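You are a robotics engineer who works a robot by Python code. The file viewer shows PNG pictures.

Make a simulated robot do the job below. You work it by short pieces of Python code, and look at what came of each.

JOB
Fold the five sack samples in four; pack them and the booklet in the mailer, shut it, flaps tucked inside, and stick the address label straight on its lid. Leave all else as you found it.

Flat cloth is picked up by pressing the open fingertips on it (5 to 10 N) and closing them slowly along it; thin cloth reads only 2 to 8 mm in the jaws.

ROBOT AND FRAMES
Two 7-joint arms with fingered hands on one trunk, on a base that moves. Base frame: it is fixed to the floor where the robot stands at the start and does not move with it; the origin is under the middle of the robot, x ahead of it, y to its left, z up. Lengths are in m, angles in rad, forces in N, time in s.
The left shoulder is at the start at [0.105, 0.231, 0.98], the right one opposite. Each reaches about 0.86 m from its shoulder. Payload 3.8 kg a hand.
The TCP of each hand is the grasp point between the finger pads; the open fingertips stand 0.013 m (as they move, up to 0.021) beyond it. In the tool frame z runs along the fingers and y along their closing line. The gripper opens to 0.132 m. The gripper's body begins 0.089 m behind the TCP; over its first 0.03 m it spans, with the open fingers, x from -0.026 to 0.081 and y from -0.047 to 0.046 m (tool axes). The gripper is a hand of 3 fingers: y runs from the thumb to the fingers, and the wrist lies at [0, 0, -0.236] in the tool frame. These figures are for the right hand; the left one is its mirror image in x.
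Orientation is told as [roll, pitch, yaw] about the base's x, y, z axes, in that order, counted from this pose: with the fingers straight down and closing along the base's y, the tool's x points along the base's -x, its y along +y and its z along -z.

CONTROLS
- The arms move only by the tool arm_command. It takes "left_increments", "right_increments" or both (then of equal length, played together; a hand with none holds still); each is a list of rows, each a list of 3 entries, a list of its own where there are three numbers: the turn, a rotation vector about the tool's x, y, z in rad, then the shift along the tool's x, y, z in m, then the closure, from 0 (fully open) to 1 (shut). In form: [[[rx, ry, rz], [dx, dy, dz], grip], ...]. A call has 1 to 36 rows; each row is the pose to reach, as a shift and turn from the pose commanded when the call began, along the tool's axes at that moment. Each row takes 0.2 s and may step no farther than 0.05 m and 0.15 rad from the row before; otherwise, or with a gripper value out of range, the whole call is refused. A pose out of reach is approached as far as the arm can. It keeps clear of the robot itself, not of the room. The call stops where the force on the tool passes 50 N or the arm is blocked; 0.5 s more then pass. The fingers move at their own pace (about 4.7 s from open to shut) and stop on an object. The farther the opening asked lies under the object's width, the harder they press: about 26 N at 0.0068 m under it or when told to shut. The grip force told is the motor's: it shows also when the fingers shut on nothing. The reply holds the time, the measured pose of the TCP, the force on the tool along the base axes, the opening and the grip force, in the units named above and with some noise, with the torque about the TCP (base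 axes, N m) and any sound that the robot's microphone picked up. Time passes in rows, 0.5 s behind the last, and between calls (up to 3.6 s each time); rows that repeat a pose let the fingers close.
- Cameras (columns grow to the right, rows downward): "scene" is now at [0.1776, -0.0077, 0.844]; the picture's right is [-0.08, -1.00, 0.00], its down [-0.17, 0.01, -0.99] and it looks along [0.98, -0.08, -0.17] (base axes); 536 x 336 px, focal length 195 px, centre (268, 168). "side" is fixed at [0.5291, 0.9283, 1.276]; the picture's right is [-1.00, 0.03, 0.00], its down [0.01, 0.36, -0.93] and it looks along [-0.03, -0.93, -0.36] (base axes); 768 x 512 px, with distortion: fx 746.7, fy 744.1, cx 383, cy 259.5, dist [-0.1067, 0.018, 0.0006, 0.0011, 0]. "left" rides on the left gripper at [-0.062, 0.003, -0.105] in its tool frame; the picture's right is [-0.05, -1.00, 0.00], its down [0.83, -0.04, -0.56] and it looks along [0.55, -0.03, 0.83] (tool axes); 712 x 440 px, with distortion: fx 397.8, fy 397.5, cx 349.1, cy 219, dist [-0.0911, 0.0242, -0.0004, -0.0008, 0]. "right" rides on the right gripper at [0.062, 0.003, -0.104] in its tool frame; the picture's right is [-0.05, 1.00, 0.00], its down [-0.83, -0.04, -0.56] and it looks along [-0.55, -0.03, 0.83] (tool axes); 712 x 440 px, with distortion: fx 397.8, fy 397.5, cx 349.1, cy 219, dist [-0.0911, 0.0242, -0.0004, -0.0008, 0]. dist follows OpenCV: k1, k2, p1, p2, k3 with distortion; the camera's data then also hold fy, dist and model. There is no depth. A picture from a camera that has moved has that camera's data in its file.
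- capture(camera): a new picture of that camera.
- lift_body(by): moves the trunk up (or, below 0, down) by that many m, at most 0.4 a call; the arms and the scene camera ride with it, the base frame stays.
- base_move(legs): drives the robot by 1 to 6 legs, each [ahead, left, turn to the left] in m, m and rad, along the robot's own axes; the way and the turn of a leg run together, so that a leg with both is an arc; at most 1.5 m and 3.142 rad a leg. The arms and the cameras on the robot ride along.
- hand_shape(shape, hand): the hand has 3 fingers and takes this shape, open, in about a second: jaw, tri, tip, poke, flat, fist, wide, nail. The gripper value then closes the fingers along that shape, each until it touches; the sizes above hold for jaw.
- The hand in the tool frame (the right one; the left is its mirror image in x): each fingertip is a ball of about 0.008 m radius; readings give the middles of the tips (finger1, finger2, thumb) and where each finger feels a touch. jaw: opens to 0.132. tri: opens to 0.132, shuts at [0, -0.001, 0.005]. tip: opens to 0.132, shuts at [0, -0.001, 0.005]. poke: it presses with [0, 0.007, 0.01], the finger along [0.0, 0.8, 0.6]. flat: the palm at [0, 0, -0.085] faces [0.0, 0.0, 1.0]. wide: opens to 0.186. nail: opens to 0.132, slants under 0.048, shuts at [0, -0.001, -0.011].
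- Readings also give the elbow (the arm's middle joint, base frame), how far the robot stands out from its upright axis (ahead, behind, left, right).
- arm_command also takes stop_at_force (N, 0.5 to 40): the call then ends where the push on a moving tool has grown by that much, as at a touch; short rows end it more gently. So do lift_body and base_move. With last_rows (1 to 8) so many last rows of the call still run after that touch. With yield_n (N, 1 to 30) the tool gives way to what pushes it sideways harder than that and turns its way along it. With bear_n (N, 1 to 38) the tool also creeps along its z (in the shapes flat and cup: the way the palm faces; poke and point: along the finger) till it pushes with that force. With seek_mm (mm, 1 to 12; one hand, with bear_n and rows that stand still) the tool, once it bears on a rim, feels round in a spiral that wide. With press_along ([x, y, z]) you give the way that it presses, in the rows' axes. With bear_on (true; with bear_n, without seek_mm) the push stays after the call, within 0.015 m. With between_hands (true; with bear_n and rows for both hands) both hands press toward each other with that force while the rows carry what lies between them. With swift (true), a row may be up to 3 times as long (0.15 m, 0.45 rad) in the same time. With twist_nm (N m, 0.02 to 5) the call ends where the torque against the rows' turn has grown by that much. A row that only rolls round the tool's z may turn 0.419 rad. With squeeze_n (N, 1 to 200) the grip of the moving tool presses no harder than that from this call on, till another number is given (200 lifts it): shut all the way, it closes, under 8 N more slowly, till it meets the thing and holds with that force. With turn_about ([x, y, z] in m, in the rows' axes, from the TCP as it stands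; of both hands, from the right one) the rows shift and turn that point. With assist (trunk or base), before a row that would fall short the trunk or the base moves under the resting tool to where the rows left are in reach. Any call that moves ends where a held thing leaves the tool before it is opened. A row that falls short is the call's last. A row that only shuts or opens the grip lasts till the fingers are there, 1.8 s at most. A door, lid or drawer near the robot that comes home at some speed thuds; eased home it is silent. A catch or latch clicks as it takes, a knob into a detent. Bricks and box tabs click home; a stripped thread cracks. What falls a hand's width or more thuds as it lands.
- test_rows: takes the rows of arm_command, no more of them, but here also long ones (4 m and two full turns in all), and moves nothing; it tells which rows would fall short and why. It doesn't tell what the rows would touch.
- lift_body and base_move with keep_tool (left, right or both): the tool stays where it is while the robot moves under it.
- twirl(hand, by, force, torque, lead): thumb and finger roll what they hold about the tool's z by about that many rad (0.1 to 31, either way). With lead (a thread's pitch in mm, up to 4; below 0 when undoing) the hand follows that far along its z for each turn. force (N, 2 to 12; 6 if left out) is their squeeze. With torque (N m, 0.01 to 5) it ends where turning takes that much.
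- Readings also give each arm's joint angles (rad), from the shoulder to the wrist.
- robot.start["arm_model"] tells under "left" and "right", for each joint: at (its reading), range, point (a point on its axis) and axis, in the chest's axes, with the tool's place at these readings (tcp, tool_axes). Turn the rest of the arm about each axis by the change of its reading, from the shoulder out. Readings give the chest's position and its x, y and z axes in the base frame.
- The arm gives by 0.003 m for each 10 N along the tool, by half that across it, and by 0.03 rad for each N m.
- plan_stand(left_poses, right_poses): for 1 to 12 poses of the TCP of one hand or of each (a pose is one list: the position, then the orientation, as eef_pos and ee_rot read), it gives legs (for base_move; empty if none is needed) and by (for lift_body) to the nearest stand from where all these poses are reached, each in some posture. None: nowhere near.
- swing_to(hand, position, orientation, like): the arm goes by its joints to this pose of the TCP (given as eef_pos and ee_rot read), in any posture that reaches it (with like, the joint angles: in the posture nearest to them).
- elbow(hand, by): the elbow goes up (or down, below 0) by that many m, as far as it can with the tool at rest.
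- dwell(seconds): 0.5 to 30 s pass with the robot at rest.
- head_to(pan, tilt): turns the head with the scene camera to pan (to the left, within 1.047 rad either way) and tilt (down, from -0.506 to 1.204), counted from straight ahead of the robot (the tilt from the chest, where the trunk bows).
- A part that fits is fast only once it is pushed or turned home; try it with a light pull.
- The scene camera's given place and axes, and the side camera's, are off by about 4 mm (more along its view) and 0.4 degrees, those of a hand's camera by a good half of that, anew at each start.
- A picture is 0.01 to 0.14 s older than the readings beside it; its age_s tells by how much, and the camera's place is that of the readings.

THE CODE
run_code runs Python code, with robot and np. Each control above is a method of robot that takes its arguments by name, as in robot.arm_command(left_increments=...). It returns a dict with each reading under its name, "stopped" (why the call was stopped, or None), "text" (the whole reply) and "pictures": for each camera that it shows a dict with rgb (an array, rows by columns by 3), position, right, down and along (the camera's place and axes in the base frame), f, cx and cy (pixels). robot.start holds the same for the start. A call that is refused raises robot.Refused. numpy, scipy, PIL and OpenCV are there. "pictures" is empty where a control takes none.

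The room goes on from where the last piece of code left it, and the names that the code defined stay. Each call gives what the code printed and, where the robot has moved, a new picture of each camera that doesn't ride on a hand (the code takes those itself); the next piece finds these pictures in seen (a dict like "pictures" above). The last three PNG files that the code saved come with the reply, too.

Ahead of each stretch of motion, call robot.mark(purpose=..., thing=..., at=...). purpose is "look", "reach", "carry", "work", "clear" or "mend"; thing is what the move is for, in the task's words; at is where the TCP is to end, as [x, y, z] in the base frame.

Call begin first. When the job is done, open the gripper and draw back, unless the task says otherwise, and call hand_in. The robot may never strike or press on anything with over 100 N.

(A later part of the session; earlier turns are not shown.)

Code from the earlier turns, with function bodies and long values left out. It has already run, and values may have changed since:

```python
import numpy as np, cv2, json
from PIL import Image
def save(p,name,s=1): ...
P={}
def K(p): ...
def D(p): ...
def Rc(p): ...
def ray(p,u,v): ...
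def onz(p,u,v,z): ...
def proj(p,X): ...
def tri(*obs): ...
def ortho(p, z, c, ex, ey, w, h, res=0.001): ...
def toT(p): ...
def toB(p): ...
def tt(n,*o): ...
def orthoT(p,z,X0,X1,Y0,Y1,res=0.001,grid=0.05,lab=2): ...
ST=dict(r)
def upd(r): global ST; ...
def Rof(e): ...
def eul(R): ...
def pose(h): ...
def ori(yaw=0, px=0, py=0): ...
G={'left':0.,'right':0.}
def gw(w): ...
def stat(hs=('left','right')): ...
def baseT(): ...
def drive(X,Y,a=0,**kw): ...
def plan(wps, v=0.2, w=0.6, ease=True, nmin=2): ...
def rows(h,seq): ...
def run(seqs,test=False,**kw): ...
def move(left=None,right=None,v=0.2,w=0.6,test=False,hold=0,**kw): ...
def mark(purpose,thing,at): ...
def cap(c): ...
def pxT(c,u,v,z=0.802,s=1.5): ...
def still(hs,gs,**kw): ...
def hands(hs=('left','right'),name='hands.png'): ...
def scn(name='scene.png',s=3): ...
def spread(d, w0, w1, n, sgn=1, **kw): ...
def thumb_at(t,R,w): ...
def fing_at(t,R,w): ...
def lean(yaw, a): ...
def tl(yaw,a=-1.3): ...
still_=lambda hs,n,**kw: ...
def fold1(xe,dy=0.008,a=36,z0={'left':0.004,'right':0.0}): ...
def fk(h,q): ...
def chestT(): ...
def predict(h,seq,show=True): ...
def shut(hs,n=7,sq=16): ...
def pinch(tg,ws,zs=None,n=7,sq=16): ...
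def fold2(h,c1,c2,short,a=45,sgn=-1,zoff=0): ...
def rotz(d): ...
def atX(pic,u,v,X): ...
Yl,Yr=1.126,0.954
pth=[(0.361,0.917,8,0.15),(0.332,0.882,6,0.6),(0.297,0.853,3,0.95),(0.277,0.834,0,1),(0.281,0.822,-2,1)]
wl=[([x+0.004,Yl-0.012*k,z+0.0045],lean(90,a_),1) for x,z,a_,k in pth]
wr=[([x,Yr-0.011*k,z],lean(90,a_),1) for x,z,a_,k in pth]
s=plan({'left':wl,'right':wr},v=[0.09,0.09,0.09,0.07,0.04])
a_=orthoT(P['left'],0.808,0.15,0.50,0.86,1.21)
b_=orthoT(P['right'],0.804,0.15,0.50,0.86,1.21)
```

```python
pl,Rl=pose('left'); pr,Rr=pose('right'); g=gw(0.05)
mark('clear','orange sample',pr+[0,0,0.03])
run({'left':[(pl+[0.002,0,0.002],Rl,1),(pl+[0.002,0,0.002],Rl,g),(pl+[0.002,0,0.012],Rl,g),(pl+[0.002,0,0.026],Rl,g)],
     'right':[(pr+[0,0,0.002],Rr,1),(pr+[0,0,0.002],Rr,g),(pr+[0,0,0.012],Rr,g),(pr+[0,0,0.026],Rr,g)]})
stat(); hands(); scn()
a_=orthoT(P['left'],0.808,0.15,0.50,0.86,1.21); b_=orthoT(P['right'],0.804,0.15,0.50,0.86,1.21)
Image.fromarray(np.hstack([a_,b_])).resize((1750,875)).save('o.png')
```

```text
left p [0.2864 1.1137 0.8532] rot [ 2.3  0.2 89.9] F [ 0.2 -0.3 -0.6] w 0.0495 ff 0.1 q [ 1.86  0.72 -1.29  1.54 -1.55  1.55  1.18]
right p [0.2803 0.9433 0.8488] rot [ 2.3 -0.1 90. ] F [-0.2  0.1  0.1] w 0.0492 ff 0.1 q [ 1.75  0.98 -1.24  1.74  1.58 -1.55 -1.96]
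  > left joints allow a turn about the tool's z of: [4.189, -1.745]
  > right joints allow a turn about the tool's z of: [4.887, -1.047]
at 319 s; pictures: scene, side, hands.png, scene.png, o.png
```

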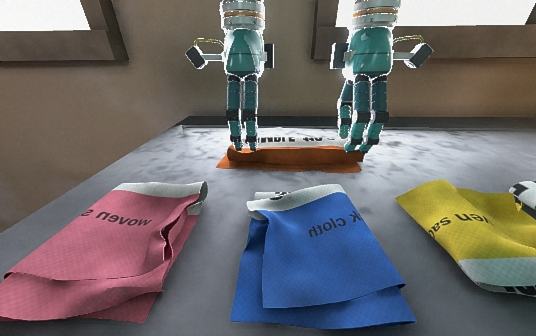

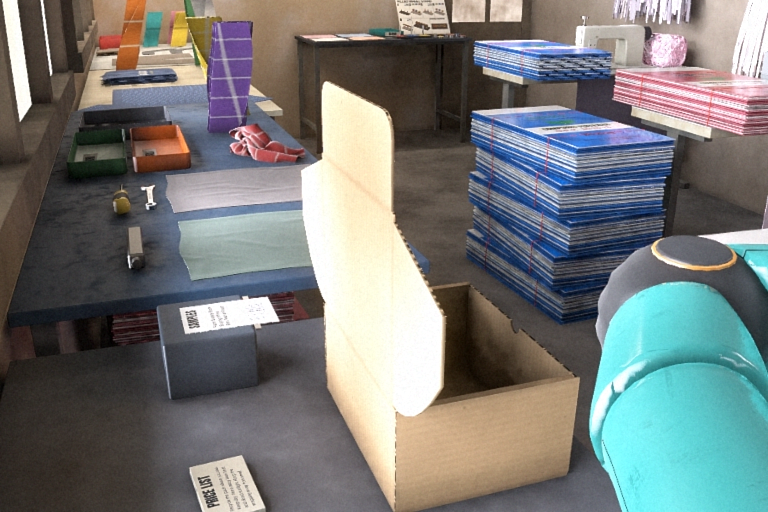

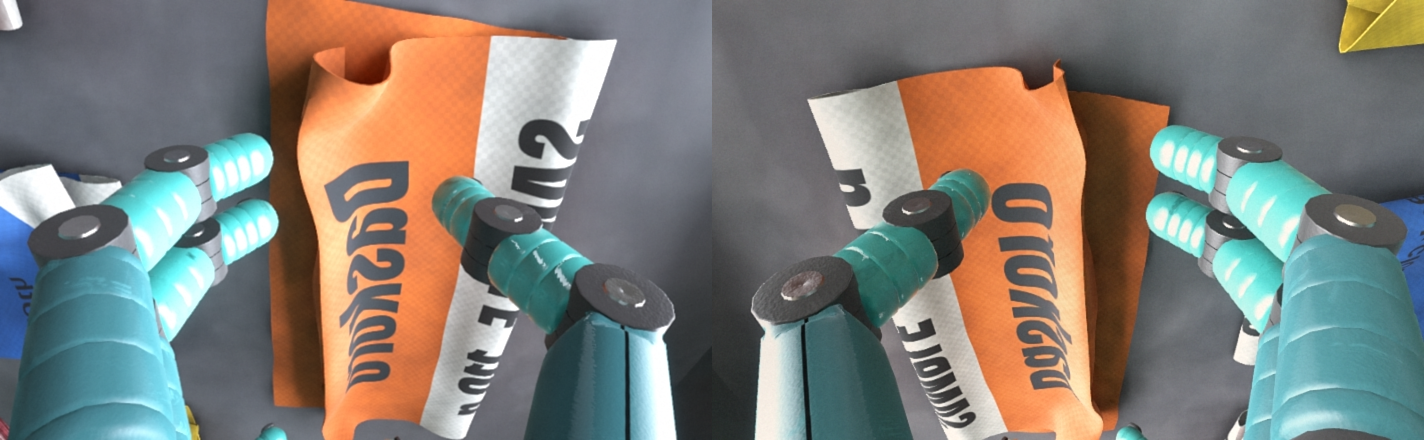

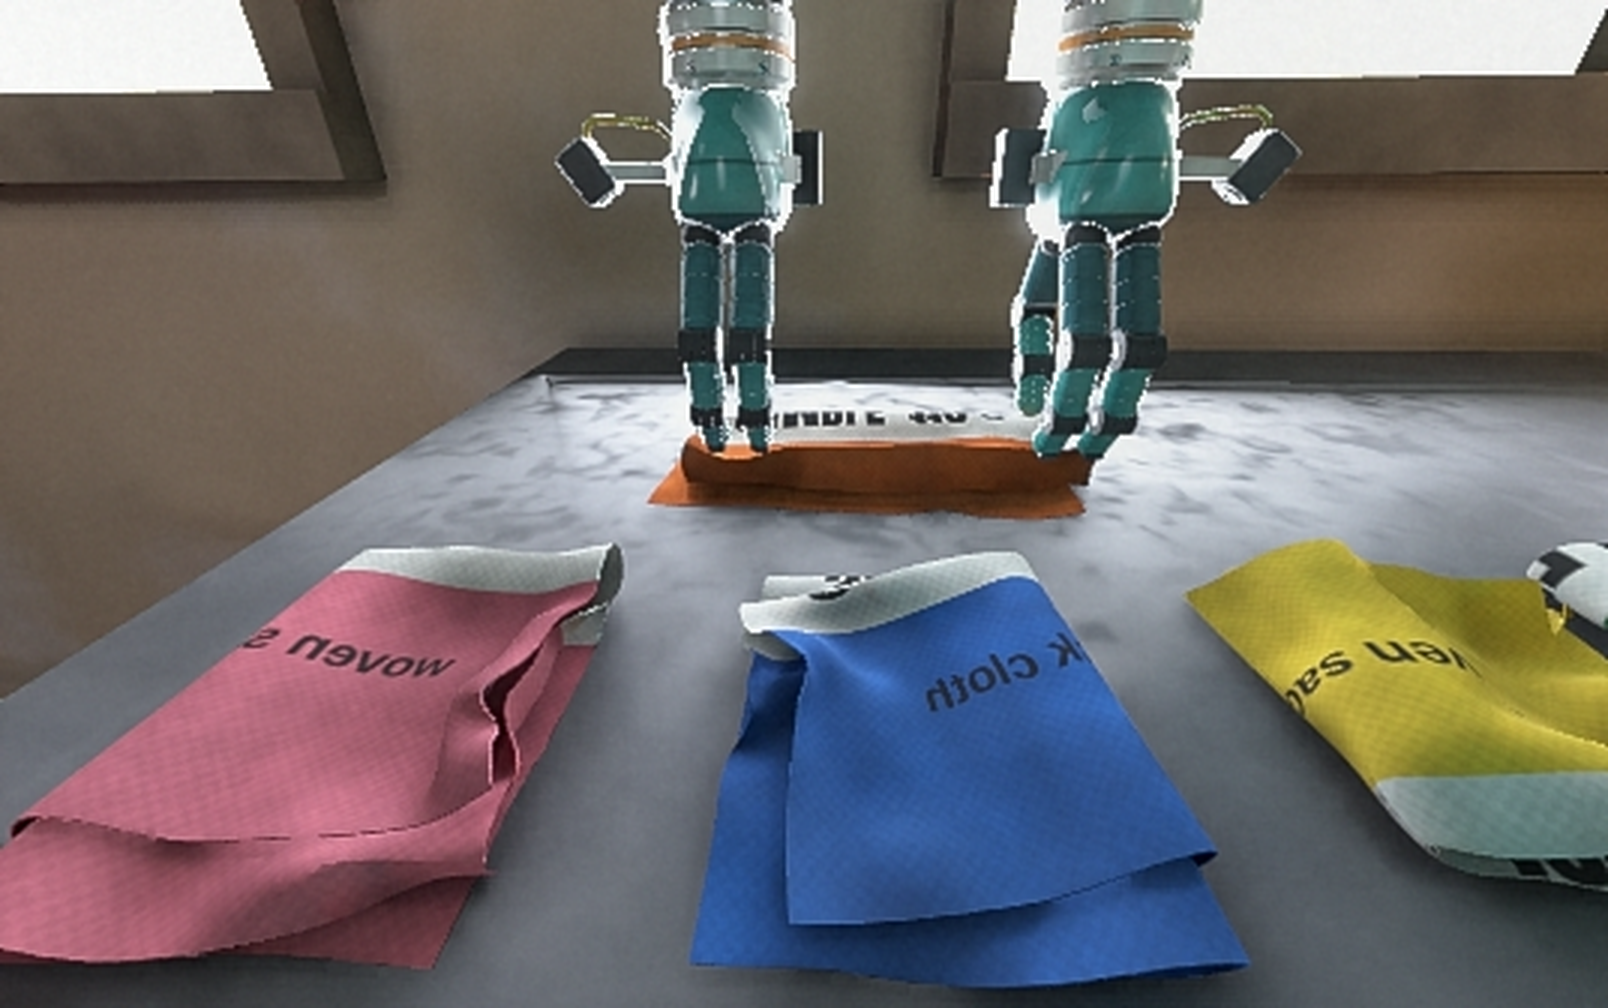

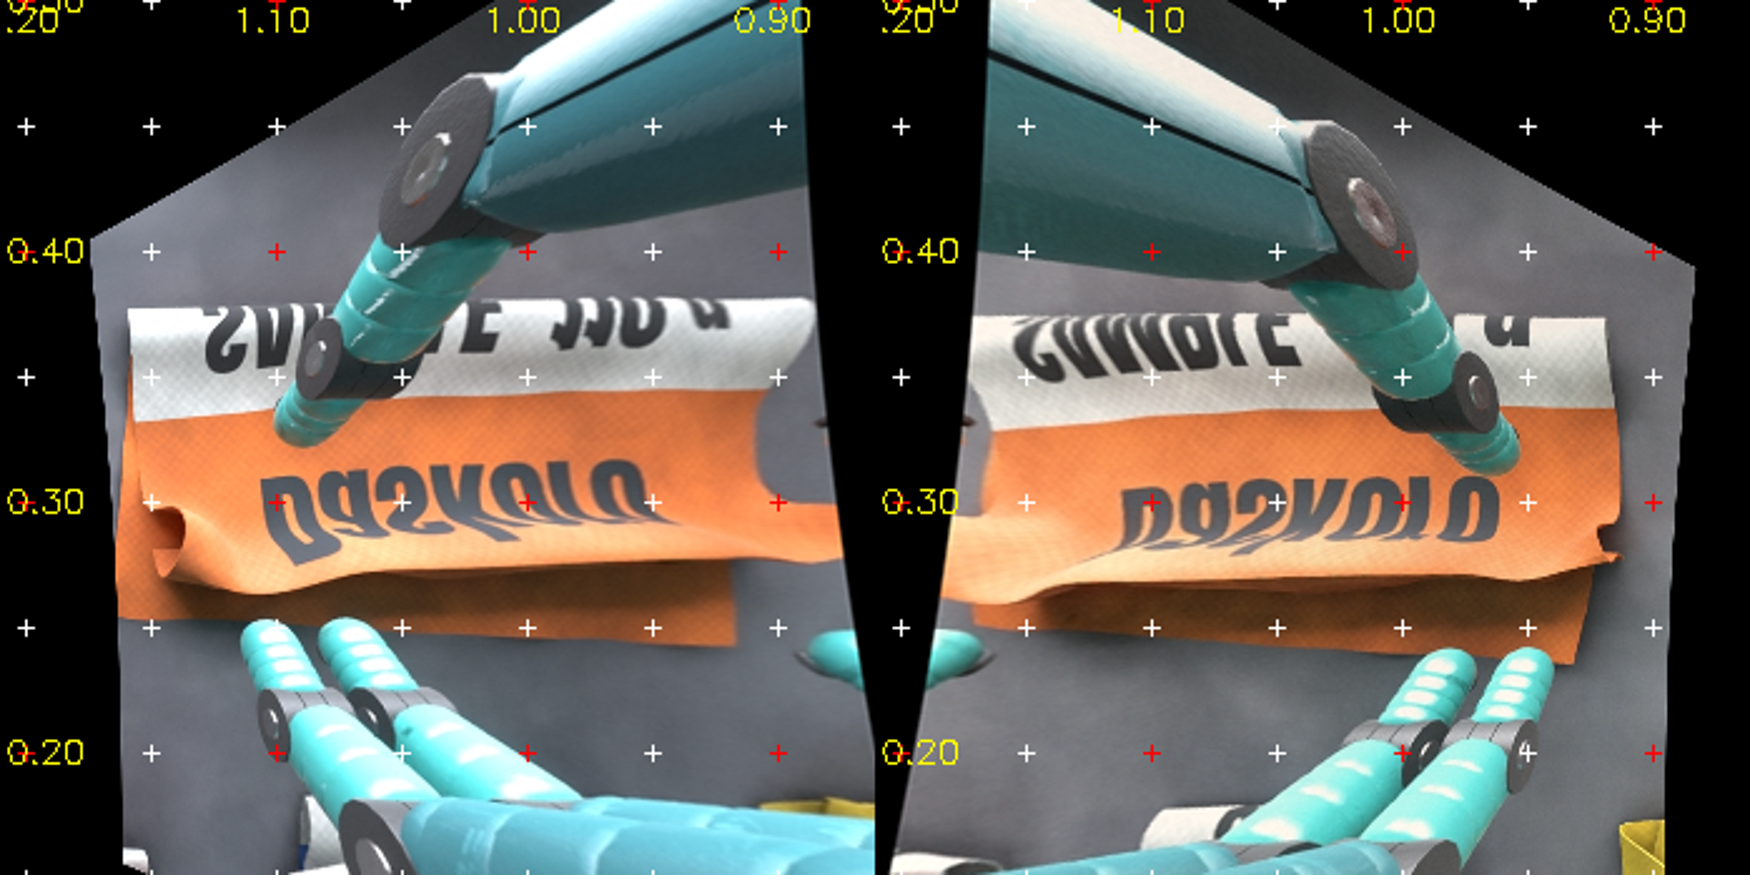

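```python
Rk=lean(90,12); w=0.05; g=gw(w)
def fw(x,y,z): return (fing_at([x,y,z],Rk,w),Rk,g)
wl=[fw(0.252,1.105,0.829),fw(0.277,1.105,0.829),fw(0.297,1.105,0.8235)]
wr=[fw(0.254,0.957,0.824),fw(0.277,0.957,0.824),fw(0.296,0.957,0.819)]
mark('work','orange sample',wr[-1][0])
move(left=wl,right=wr,v=0.05); stat(); hands(); scn()
a_=orthoT(P['left'],0.808,0.15,0.50,0.86,1.21); b_=orthoT(P['right'],0.804,0.15,0.50,0.86,1.21)
Image.fromarray(np.hstack([a_,b_])).resize((1750,875)).save('o.png')
```

```text
left p [0.3281 1.1055 0.8352] rot [-11.9  -0.3  90.1] F [ 0.2  0.4 -0.6] w 0.0495 ff 0.1 q [ 1.86  0.71 -1.37  1.59 -1.79  1.41  1.27]
right p [0.3278 0.9576 0.8312] rot [-12.1  -0.1  89.8] F [0.5 0.2 0. ] w 0.0492 ff 0.0 q [ 1.73  0.94 -1.28  1.76  1.31 -1.42 -1.88]
  > left joints allow a turn about the tool's z of: [4.189, -1.745]
  > right joints allow a turn about the tool's z of: [5.236, -1.047]
at 321 s; pictures: scene, side, hands.png, scene.png, o.png
```

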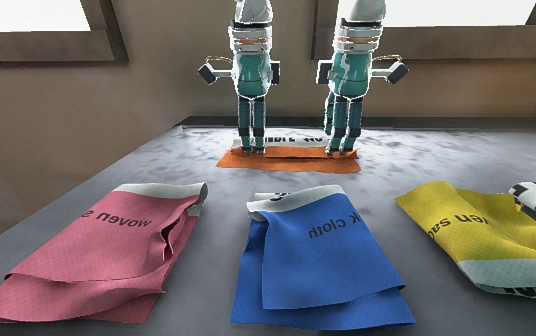

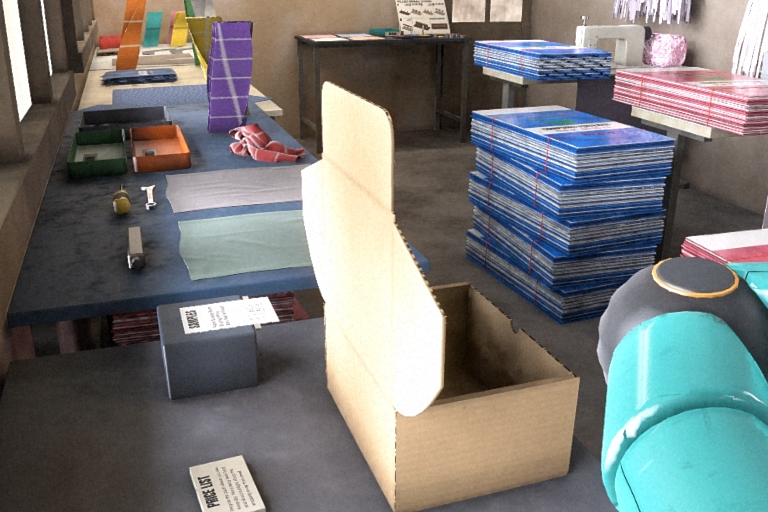

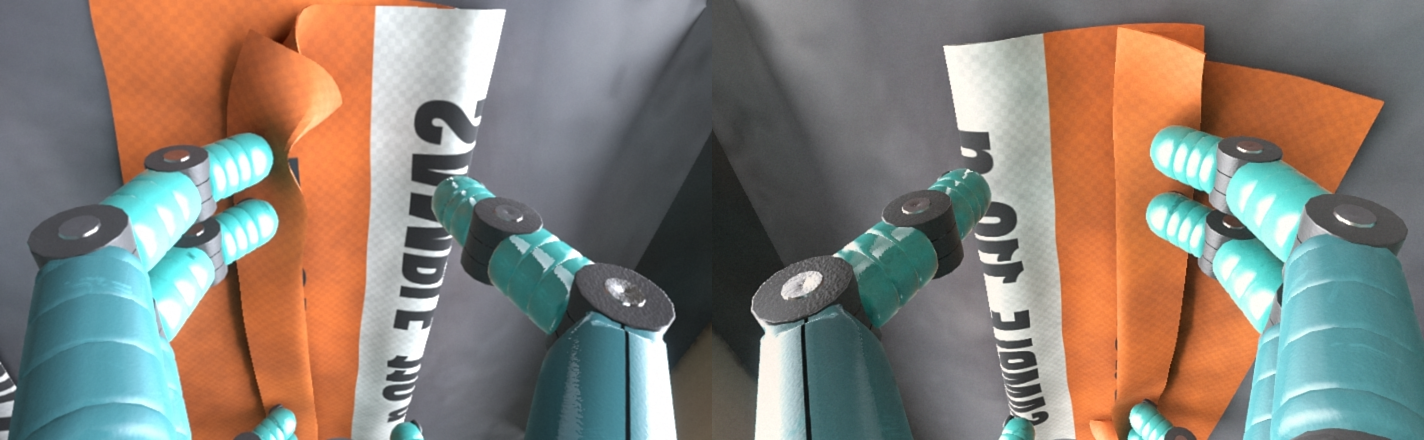

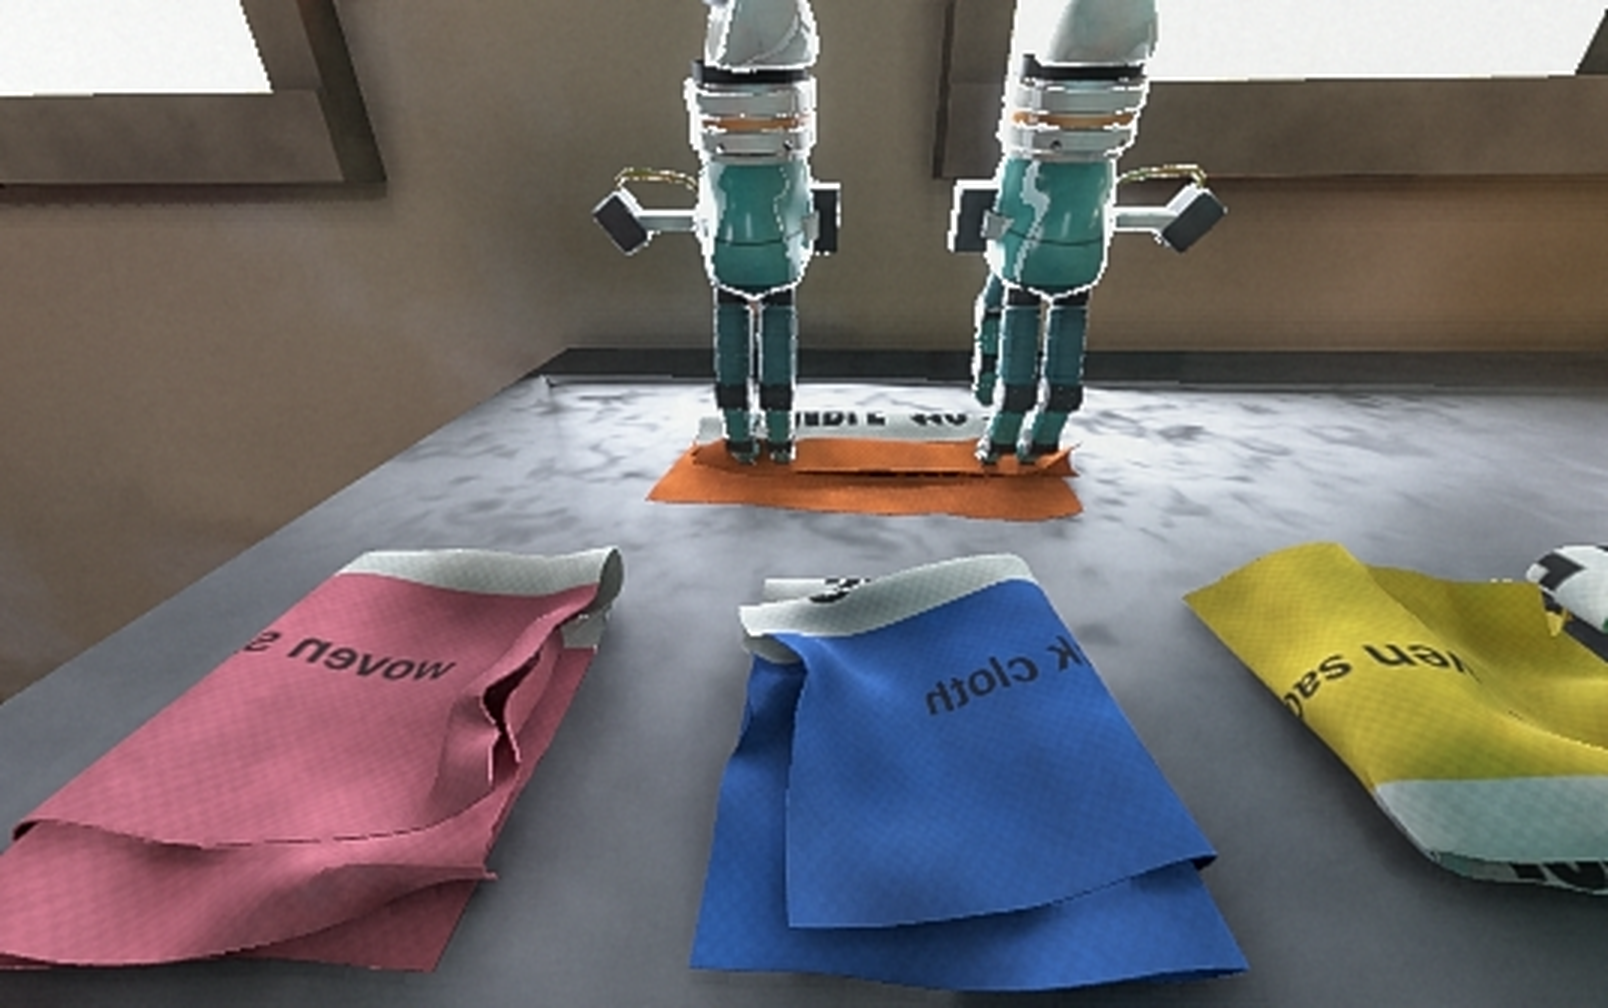

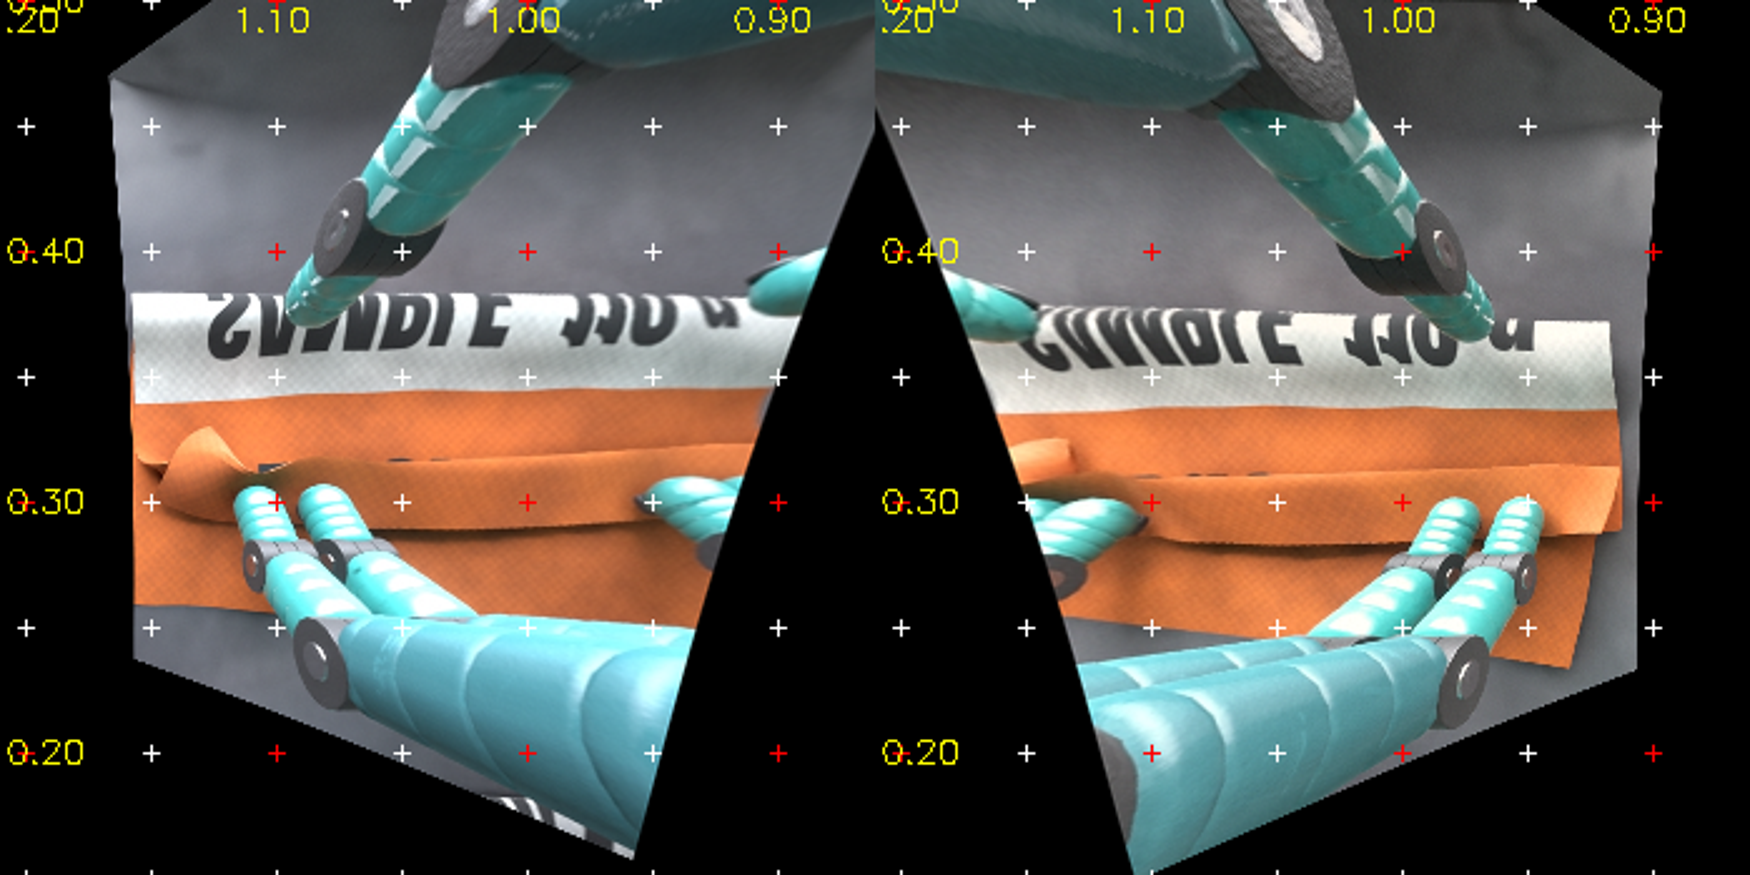

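```python
wl=[fw(0.293,1.105,0.8205),fw(0.275,1.104,0.8195),fw(0.253,1.102,0.8185)]
wr=[fw(0.292,0.957,0.8165),fw(0.272,0.956,0.8155),fw(0.249,0.954,0.8145)]
mark('work','orange sample',wr[-1][0])
move(left=wl,right=wr,v=0.04); stat(); hands(); scn()
a_=orthoT(P['left'],0.808,0.15,0.50,0.86,1.21); b_=orthoT(P['right'],0.804,0.15,0.50,0.86,1.21)
Image.fromarray(np.hstack([a_,b_])).resize((1750,875)).save('o.png')
```

```text
left p [0.2854 1.1023 0.8301] rot [-12.1   0.2  90. ] F [ 0.5  0.6 -0.6] w 0.0495 ff 0.1 q [ 1.84  0.75 -1.37  1.77 -1.83  1.42  1.42]
right p [0.2805 0.9536 0.8263] rot [-12.2  -0.1  89.8] F [ 0.5  0.3 -0.6] w 0.0492 ff 0.0 q [ 1.7   1.   -1.28  1.96  1.27 -1.44 -1.74]
  > left joints allow a turn about the tool's z of: [4.363, -1.92]
  > right joints allow a turn about the tool's z of: [5.061, -1.222]
at 323 s; pictures: scene, side, hands.png, scene.png, o.png
```

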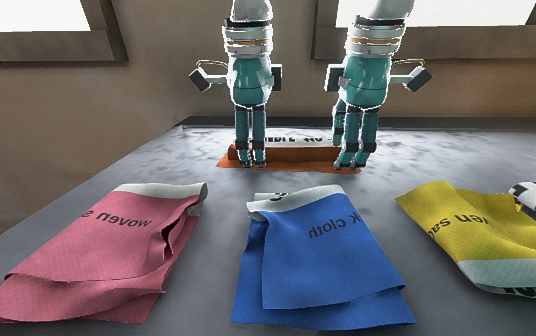

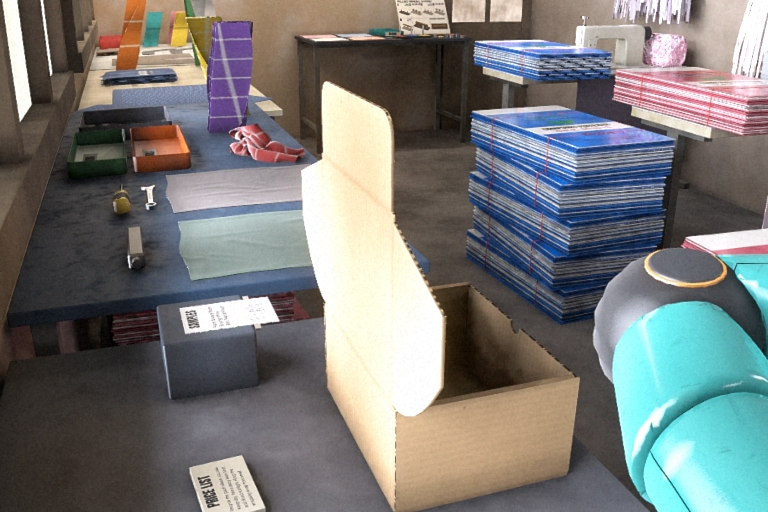

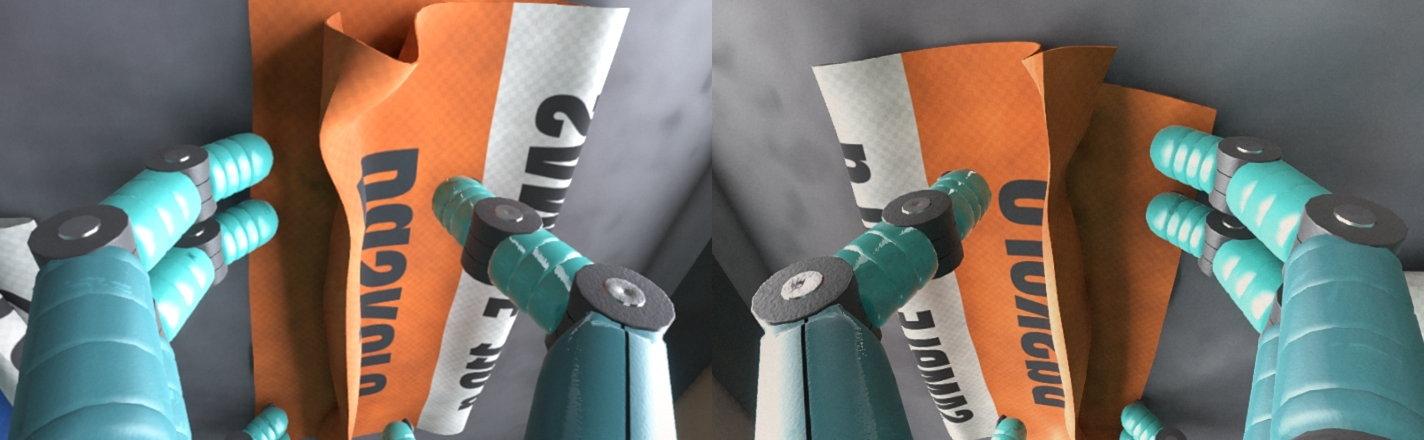

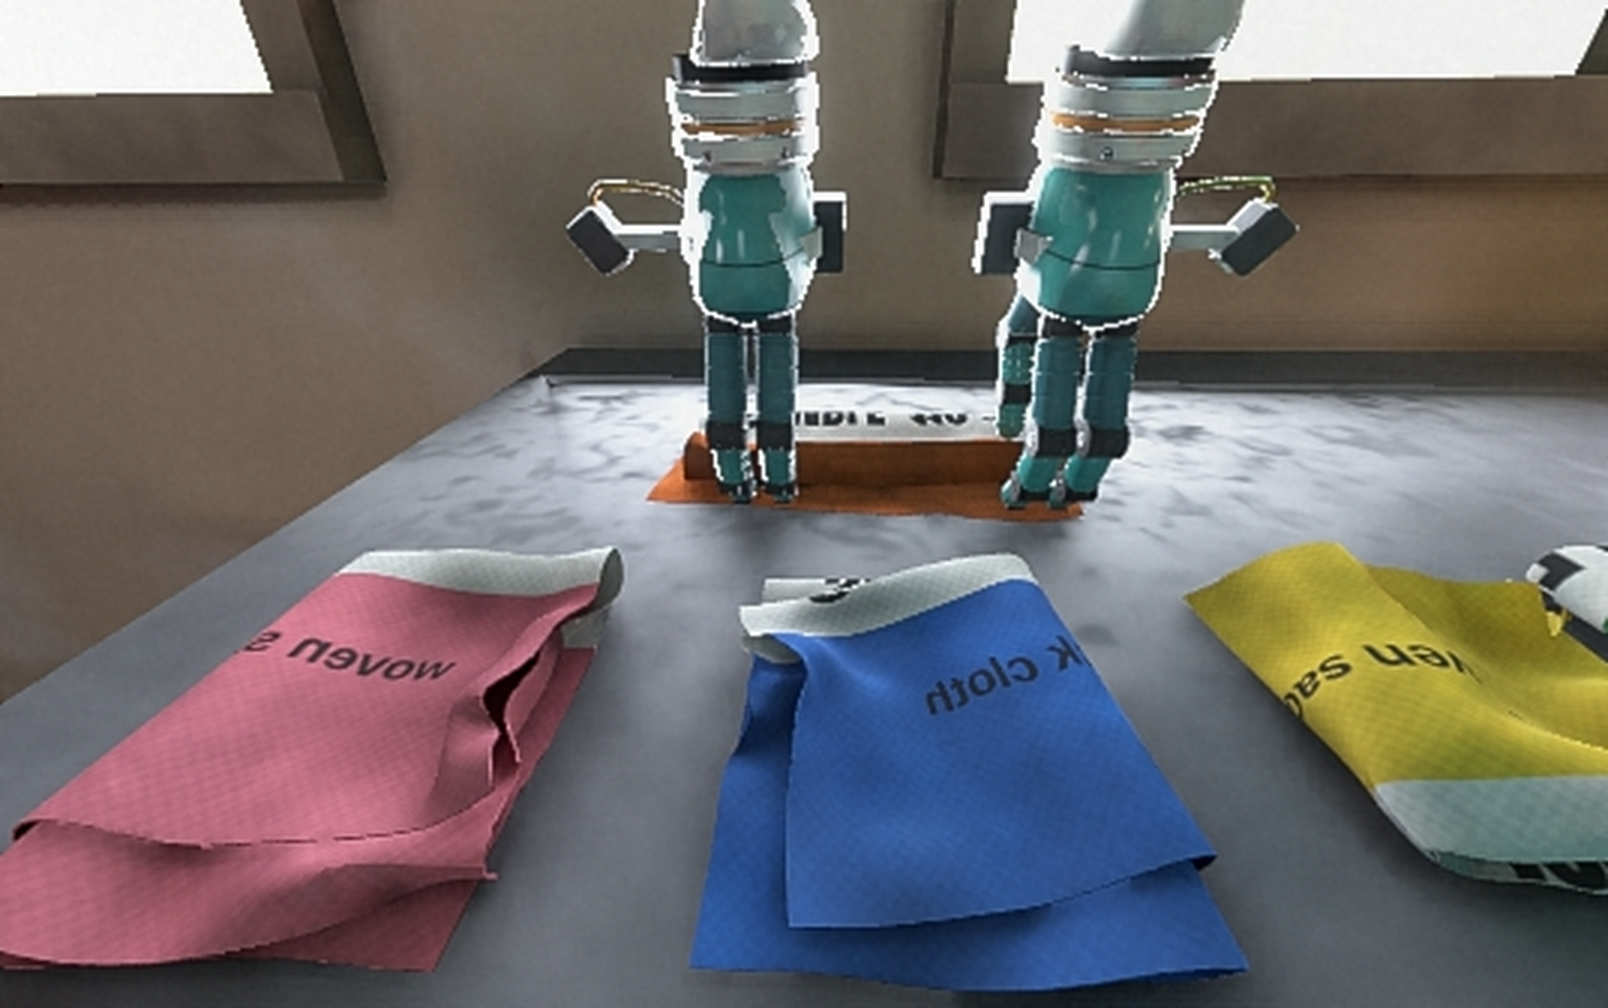

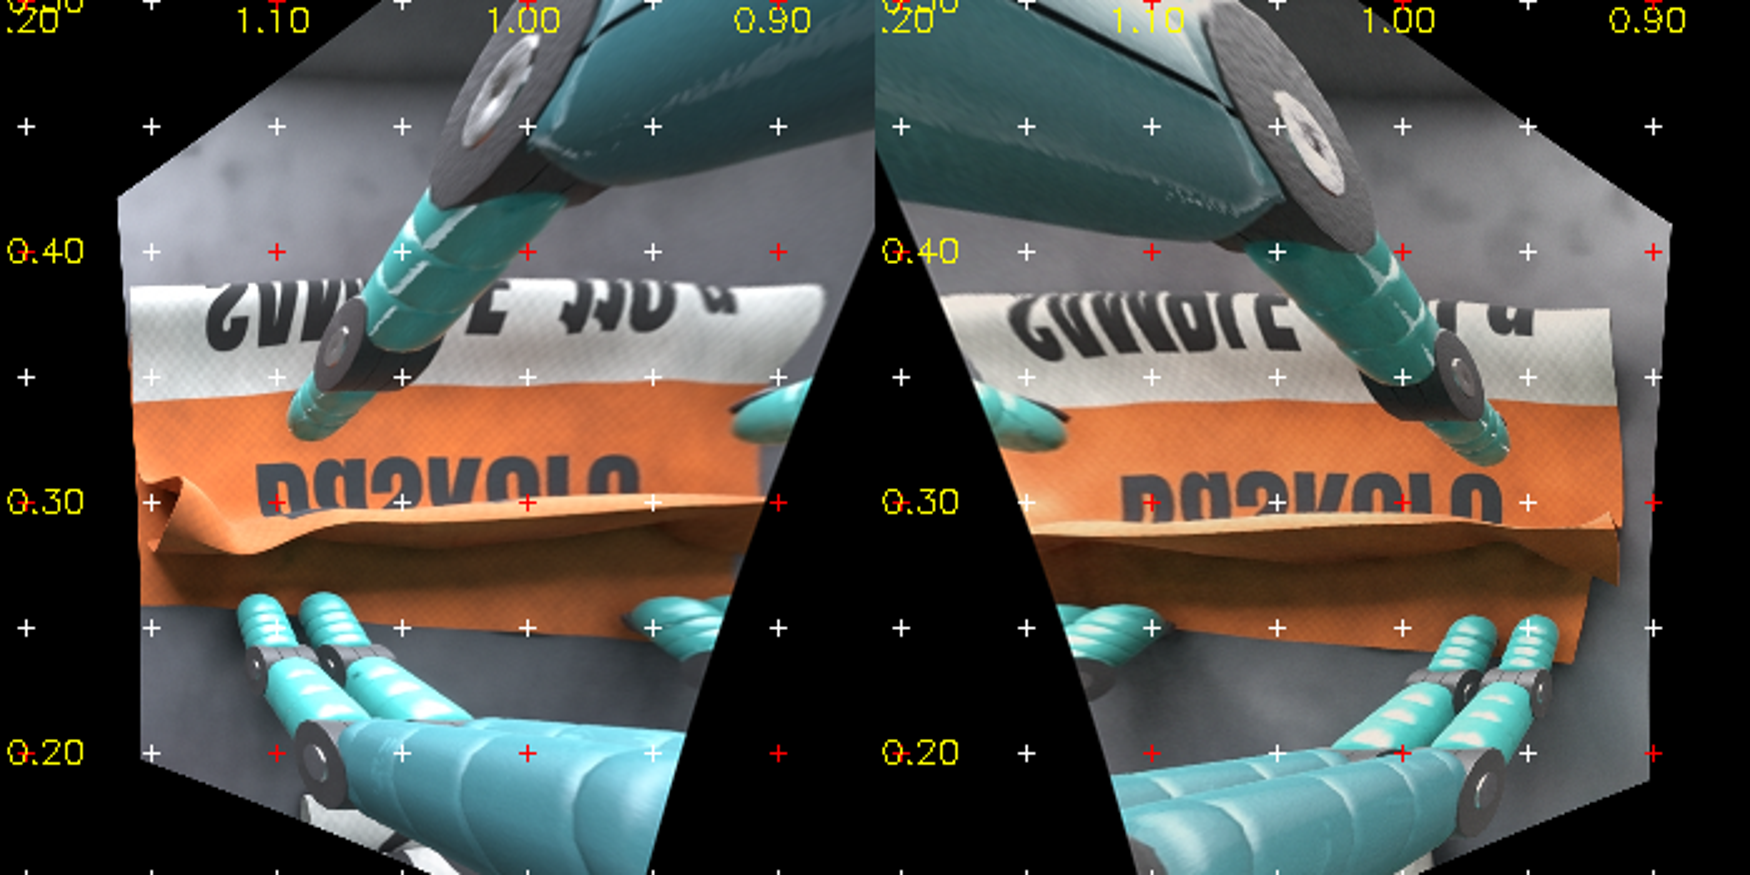

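```python
Rk=tl(90,-0.5); w=0.03; g=gw(w)
wl=[fw(0.262,1.108,0.829),fw(0.283,1.108,0.829),fw(0.299,1.108,0.8215)]
wr=[fw(0.262,0.960,0.824),fw(0.280,0.960,0.824),fw(0.296,0.960,0.817)]
mark('mend','orange sample',wr[-1][0])
move(left=wl,right=wr,v=0.04)
still_(['left','right'],5,bear_n=5); stat(); hands(name='h1.png')
```

```text
left p [0.3211 1.1078 0.8222] rot [ 0.4 -0.2 89.9] F [0.2 0.1 5.9] w 0.0297 ff 0.1 q [ 1.84  0.64 -1.33  1.38 -1.61  1.49  1.09]
right p [0.3187 0.9603 0.8179] rot [ 0.7  0.2 90.3] F [ 0.  -0.6  6.3] w 0.0306 ff 0.0 q [ 1.74  0.87 -1.28  1.55  1.52 -1.5  -2.04]
  > left joints allow a turn about the tool's z of: [4.014, -1.92]
  > right joints allow a turn about the tool's z of: [5.061, -0.873]
at 326 s; pictures: scene, side, h1.png
```

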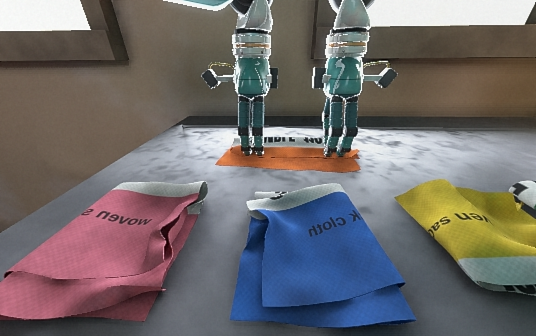

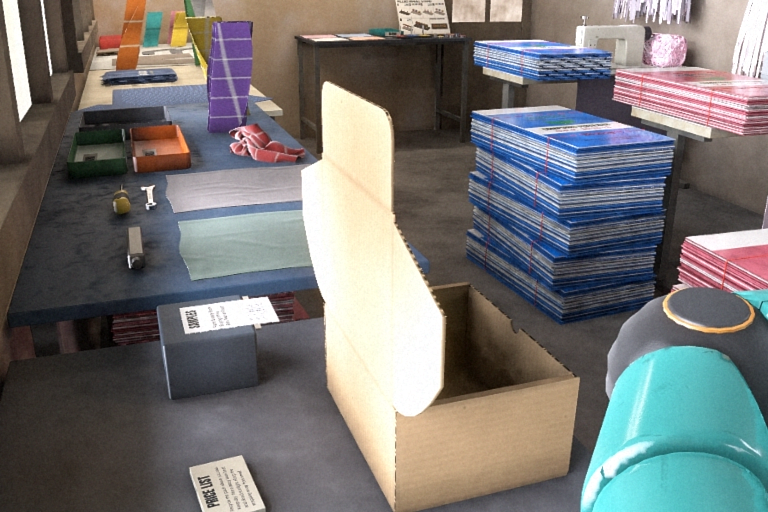

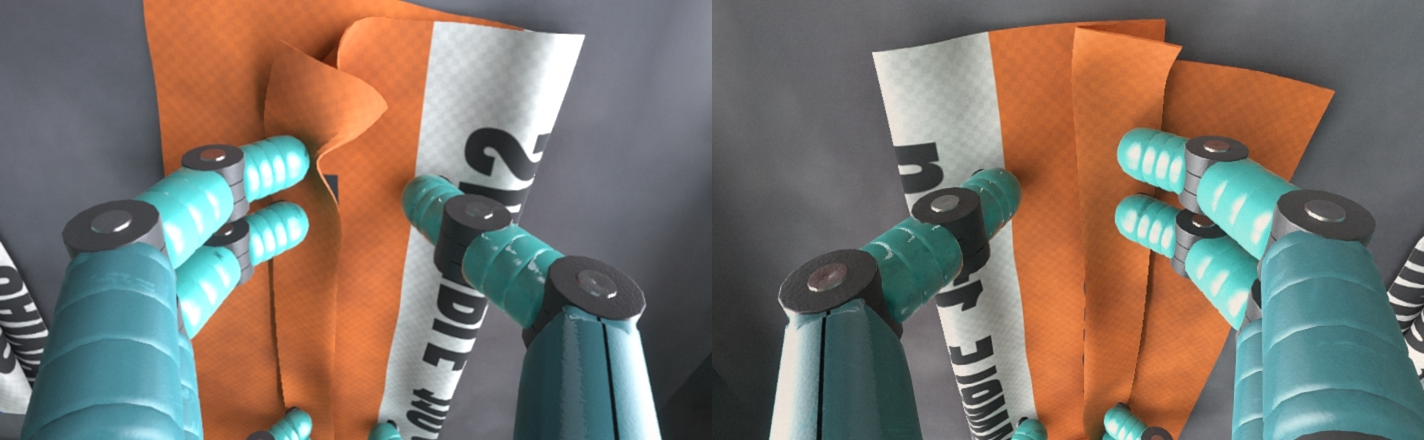

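```python
pl,Rl=pose('left'); pr,Rr=pose('right'); ks=np.linspace(0,1,10)[1:]
mark('work','orange sample',pr+[-0.024,0,0])
run({'left':[(pl+[-0.023*k,0,-0.0005*k],Rl,gw(0.03+0.046*k)) for k in ks],'right':[(pr+[-0.024*k,0,-0.0005*k],Rr,gw(0.03+0.048*k)) for k in ks]})
stat(); hands(); scn()
```

```text
left p [0.298  1.1071 0.8207] rot [ 0.3 -0.3 90. ] F [-0.5 -0.3  3.3] w 0.0603 ff 8.4 q [ 1.83  0.68 -1.33  1.49 -1.62  1.49  1.18]
right p [0.2949 0.9605 0.8172] rot [ 0.4  0.2 90.3] F [ 0.4 -0.1  5.1] w 0.0807 ff 16.4 q [ 1.73  0.9  -1.28  1.67  1.5  -1.49 -1.96]
  > left joints allow a turn about the tool's z of: [4.014, -1.745]
  > right joints allow a turn about the tool's z of: [4.887, -1.047]
at 329 s; pictures: scene, side, hands.png, scene.png
```

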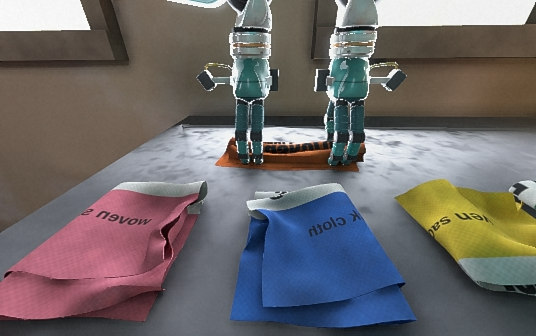

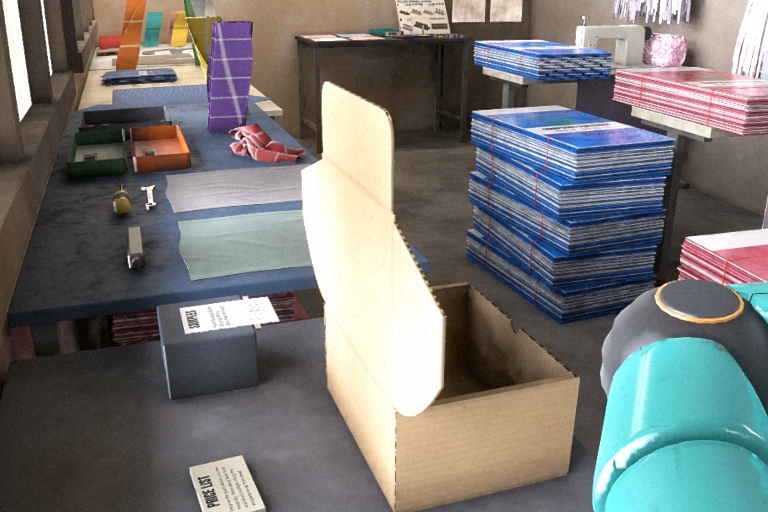

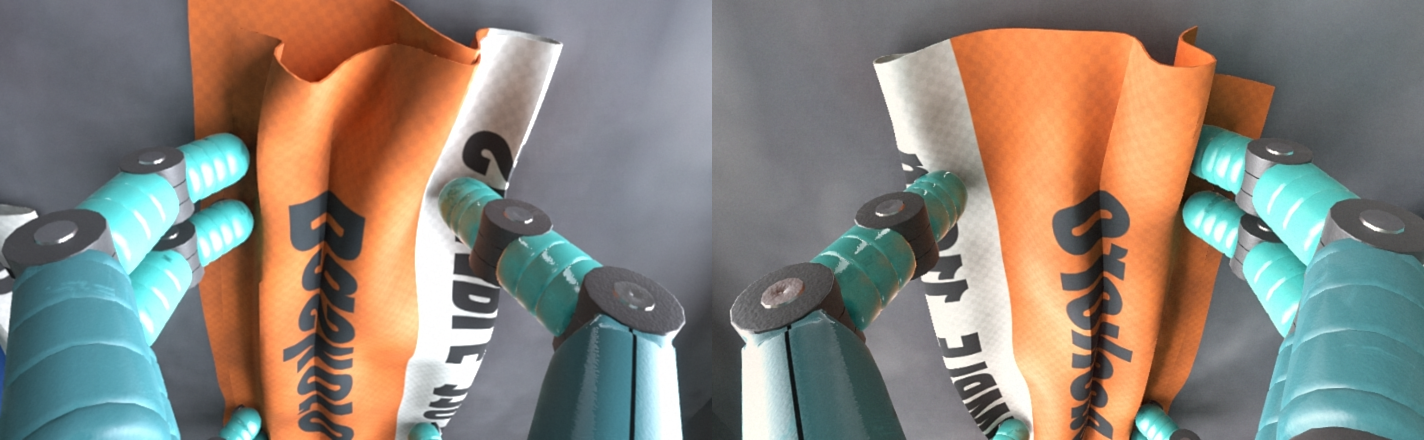

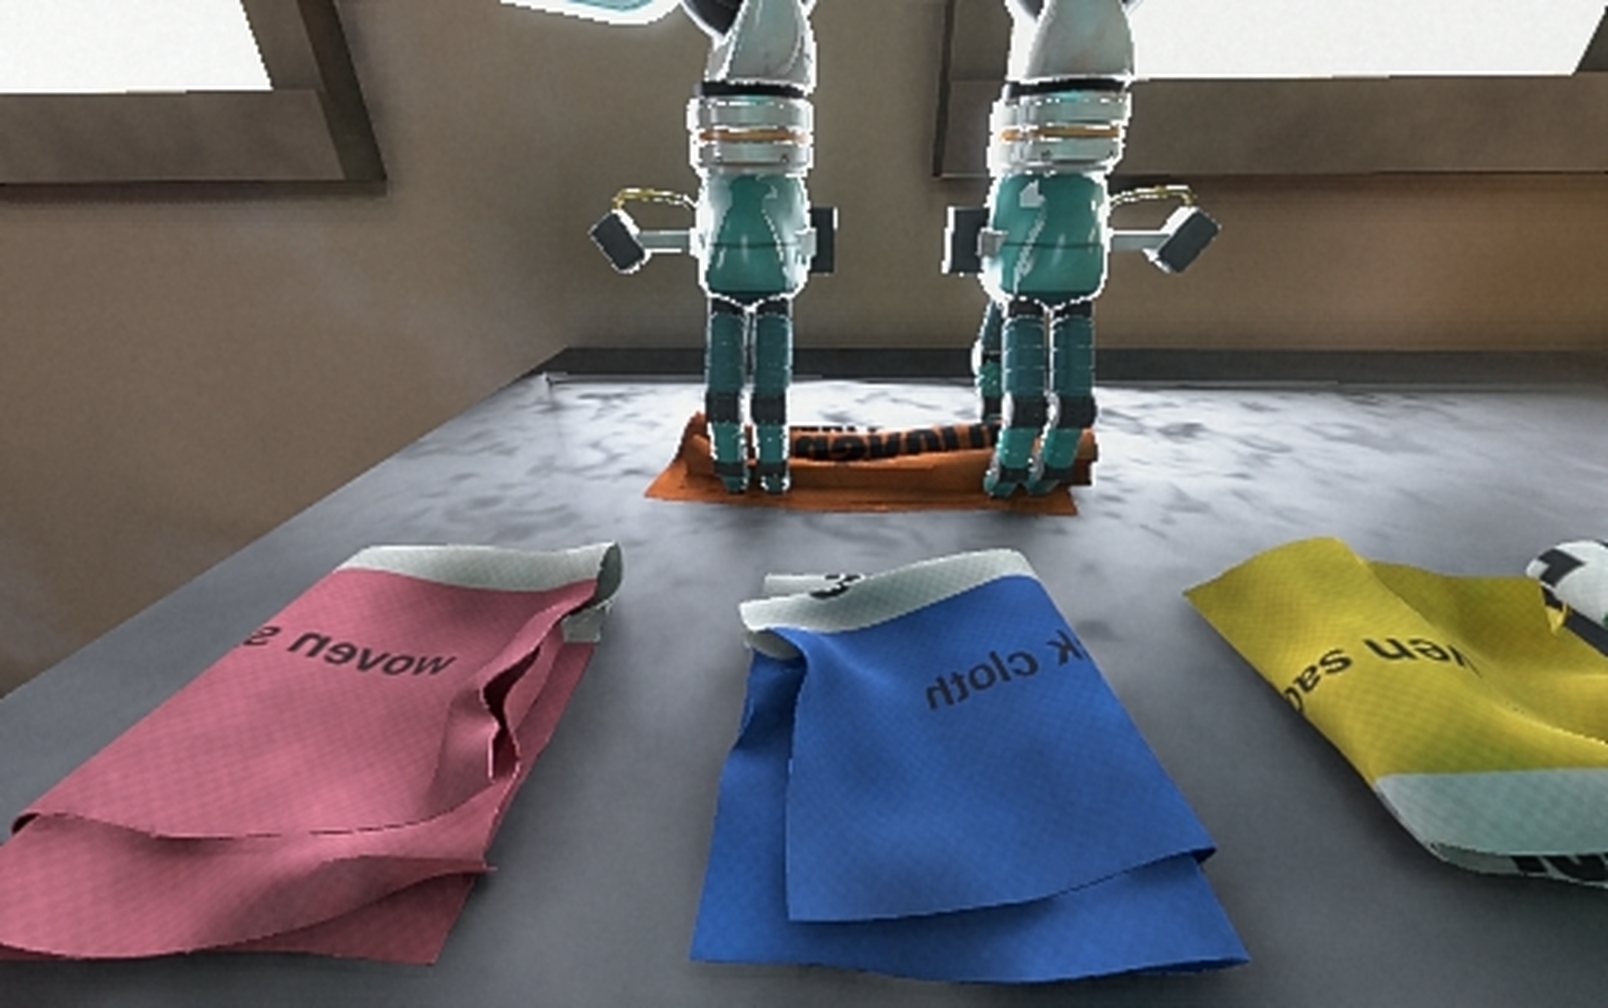

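```python
pl,Rl=pose('left'); pr,Rr=pose('right')
print(ST['left_fingertips'],ST['right_fingertips'])
mark('clear','orange sample',pr+[0,0,0.04])
run({'left':[(pl+[0,0,z],Rl,G['left']) for z in (0.008,0.022,0.036,0.042)],'right':[(pr+[0,0,z],Rr,G['right']) for z in (0.008,0.022,0.036,0.042)]})
stat(); hands(); scn()
a_=orthoT(P['left'],0.808,0.15,0.50,0.86,1.21); b_=orthoT(P['right'],0.804,0.15,0.50,0.86,1.21)
Image.fromarray(np.hstack([a_,b_])).resize((1750,875)).save('o.png')
```

```text
[[-0.0114, 0.04, 0.0053], [0.0115, 0.0407, 0.0052], [0.0007, -0.0362, 0.003]] [[0.012, 0.0452, 0.0051], [-0.0117, 0.0481, 0.0049], [0.0002, -0.046, 0.004]]
STOPPED: stopped in row 4 (right hand): the held thing left the tool; the commanded pose is now the measured one
left p [0.2981 1.1084 0.8605] rot [ 0.3 -0.3 89.9] F [ 0.2 -0.1 -0.7] w 0.0741 ff 0.0 q [ 1.88  0.7  -1.3   1.51 -1.57  1.55  1.18]
right p [0.2946 0.96   0.8563] rot [ 0.6  0.3 90.3] F [ 0.2 -0.3 -0.4] w 0.0603 ff 0.1 q [ 1.78  0.92 -1.24  1.68  1.56 -1.56 -1.96]
  > left joints allow a turn about the tool's z of: [4.189, -1.745]
  > right joints allow a turn about the tool's z of: [4.887, -1.047]
  > stopped in row 4 (right hand): the held thing left the tool; the commanded pose is now the measured one
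at 330 s; pictures: scene, side, hands.png, scene.png, o.png
```

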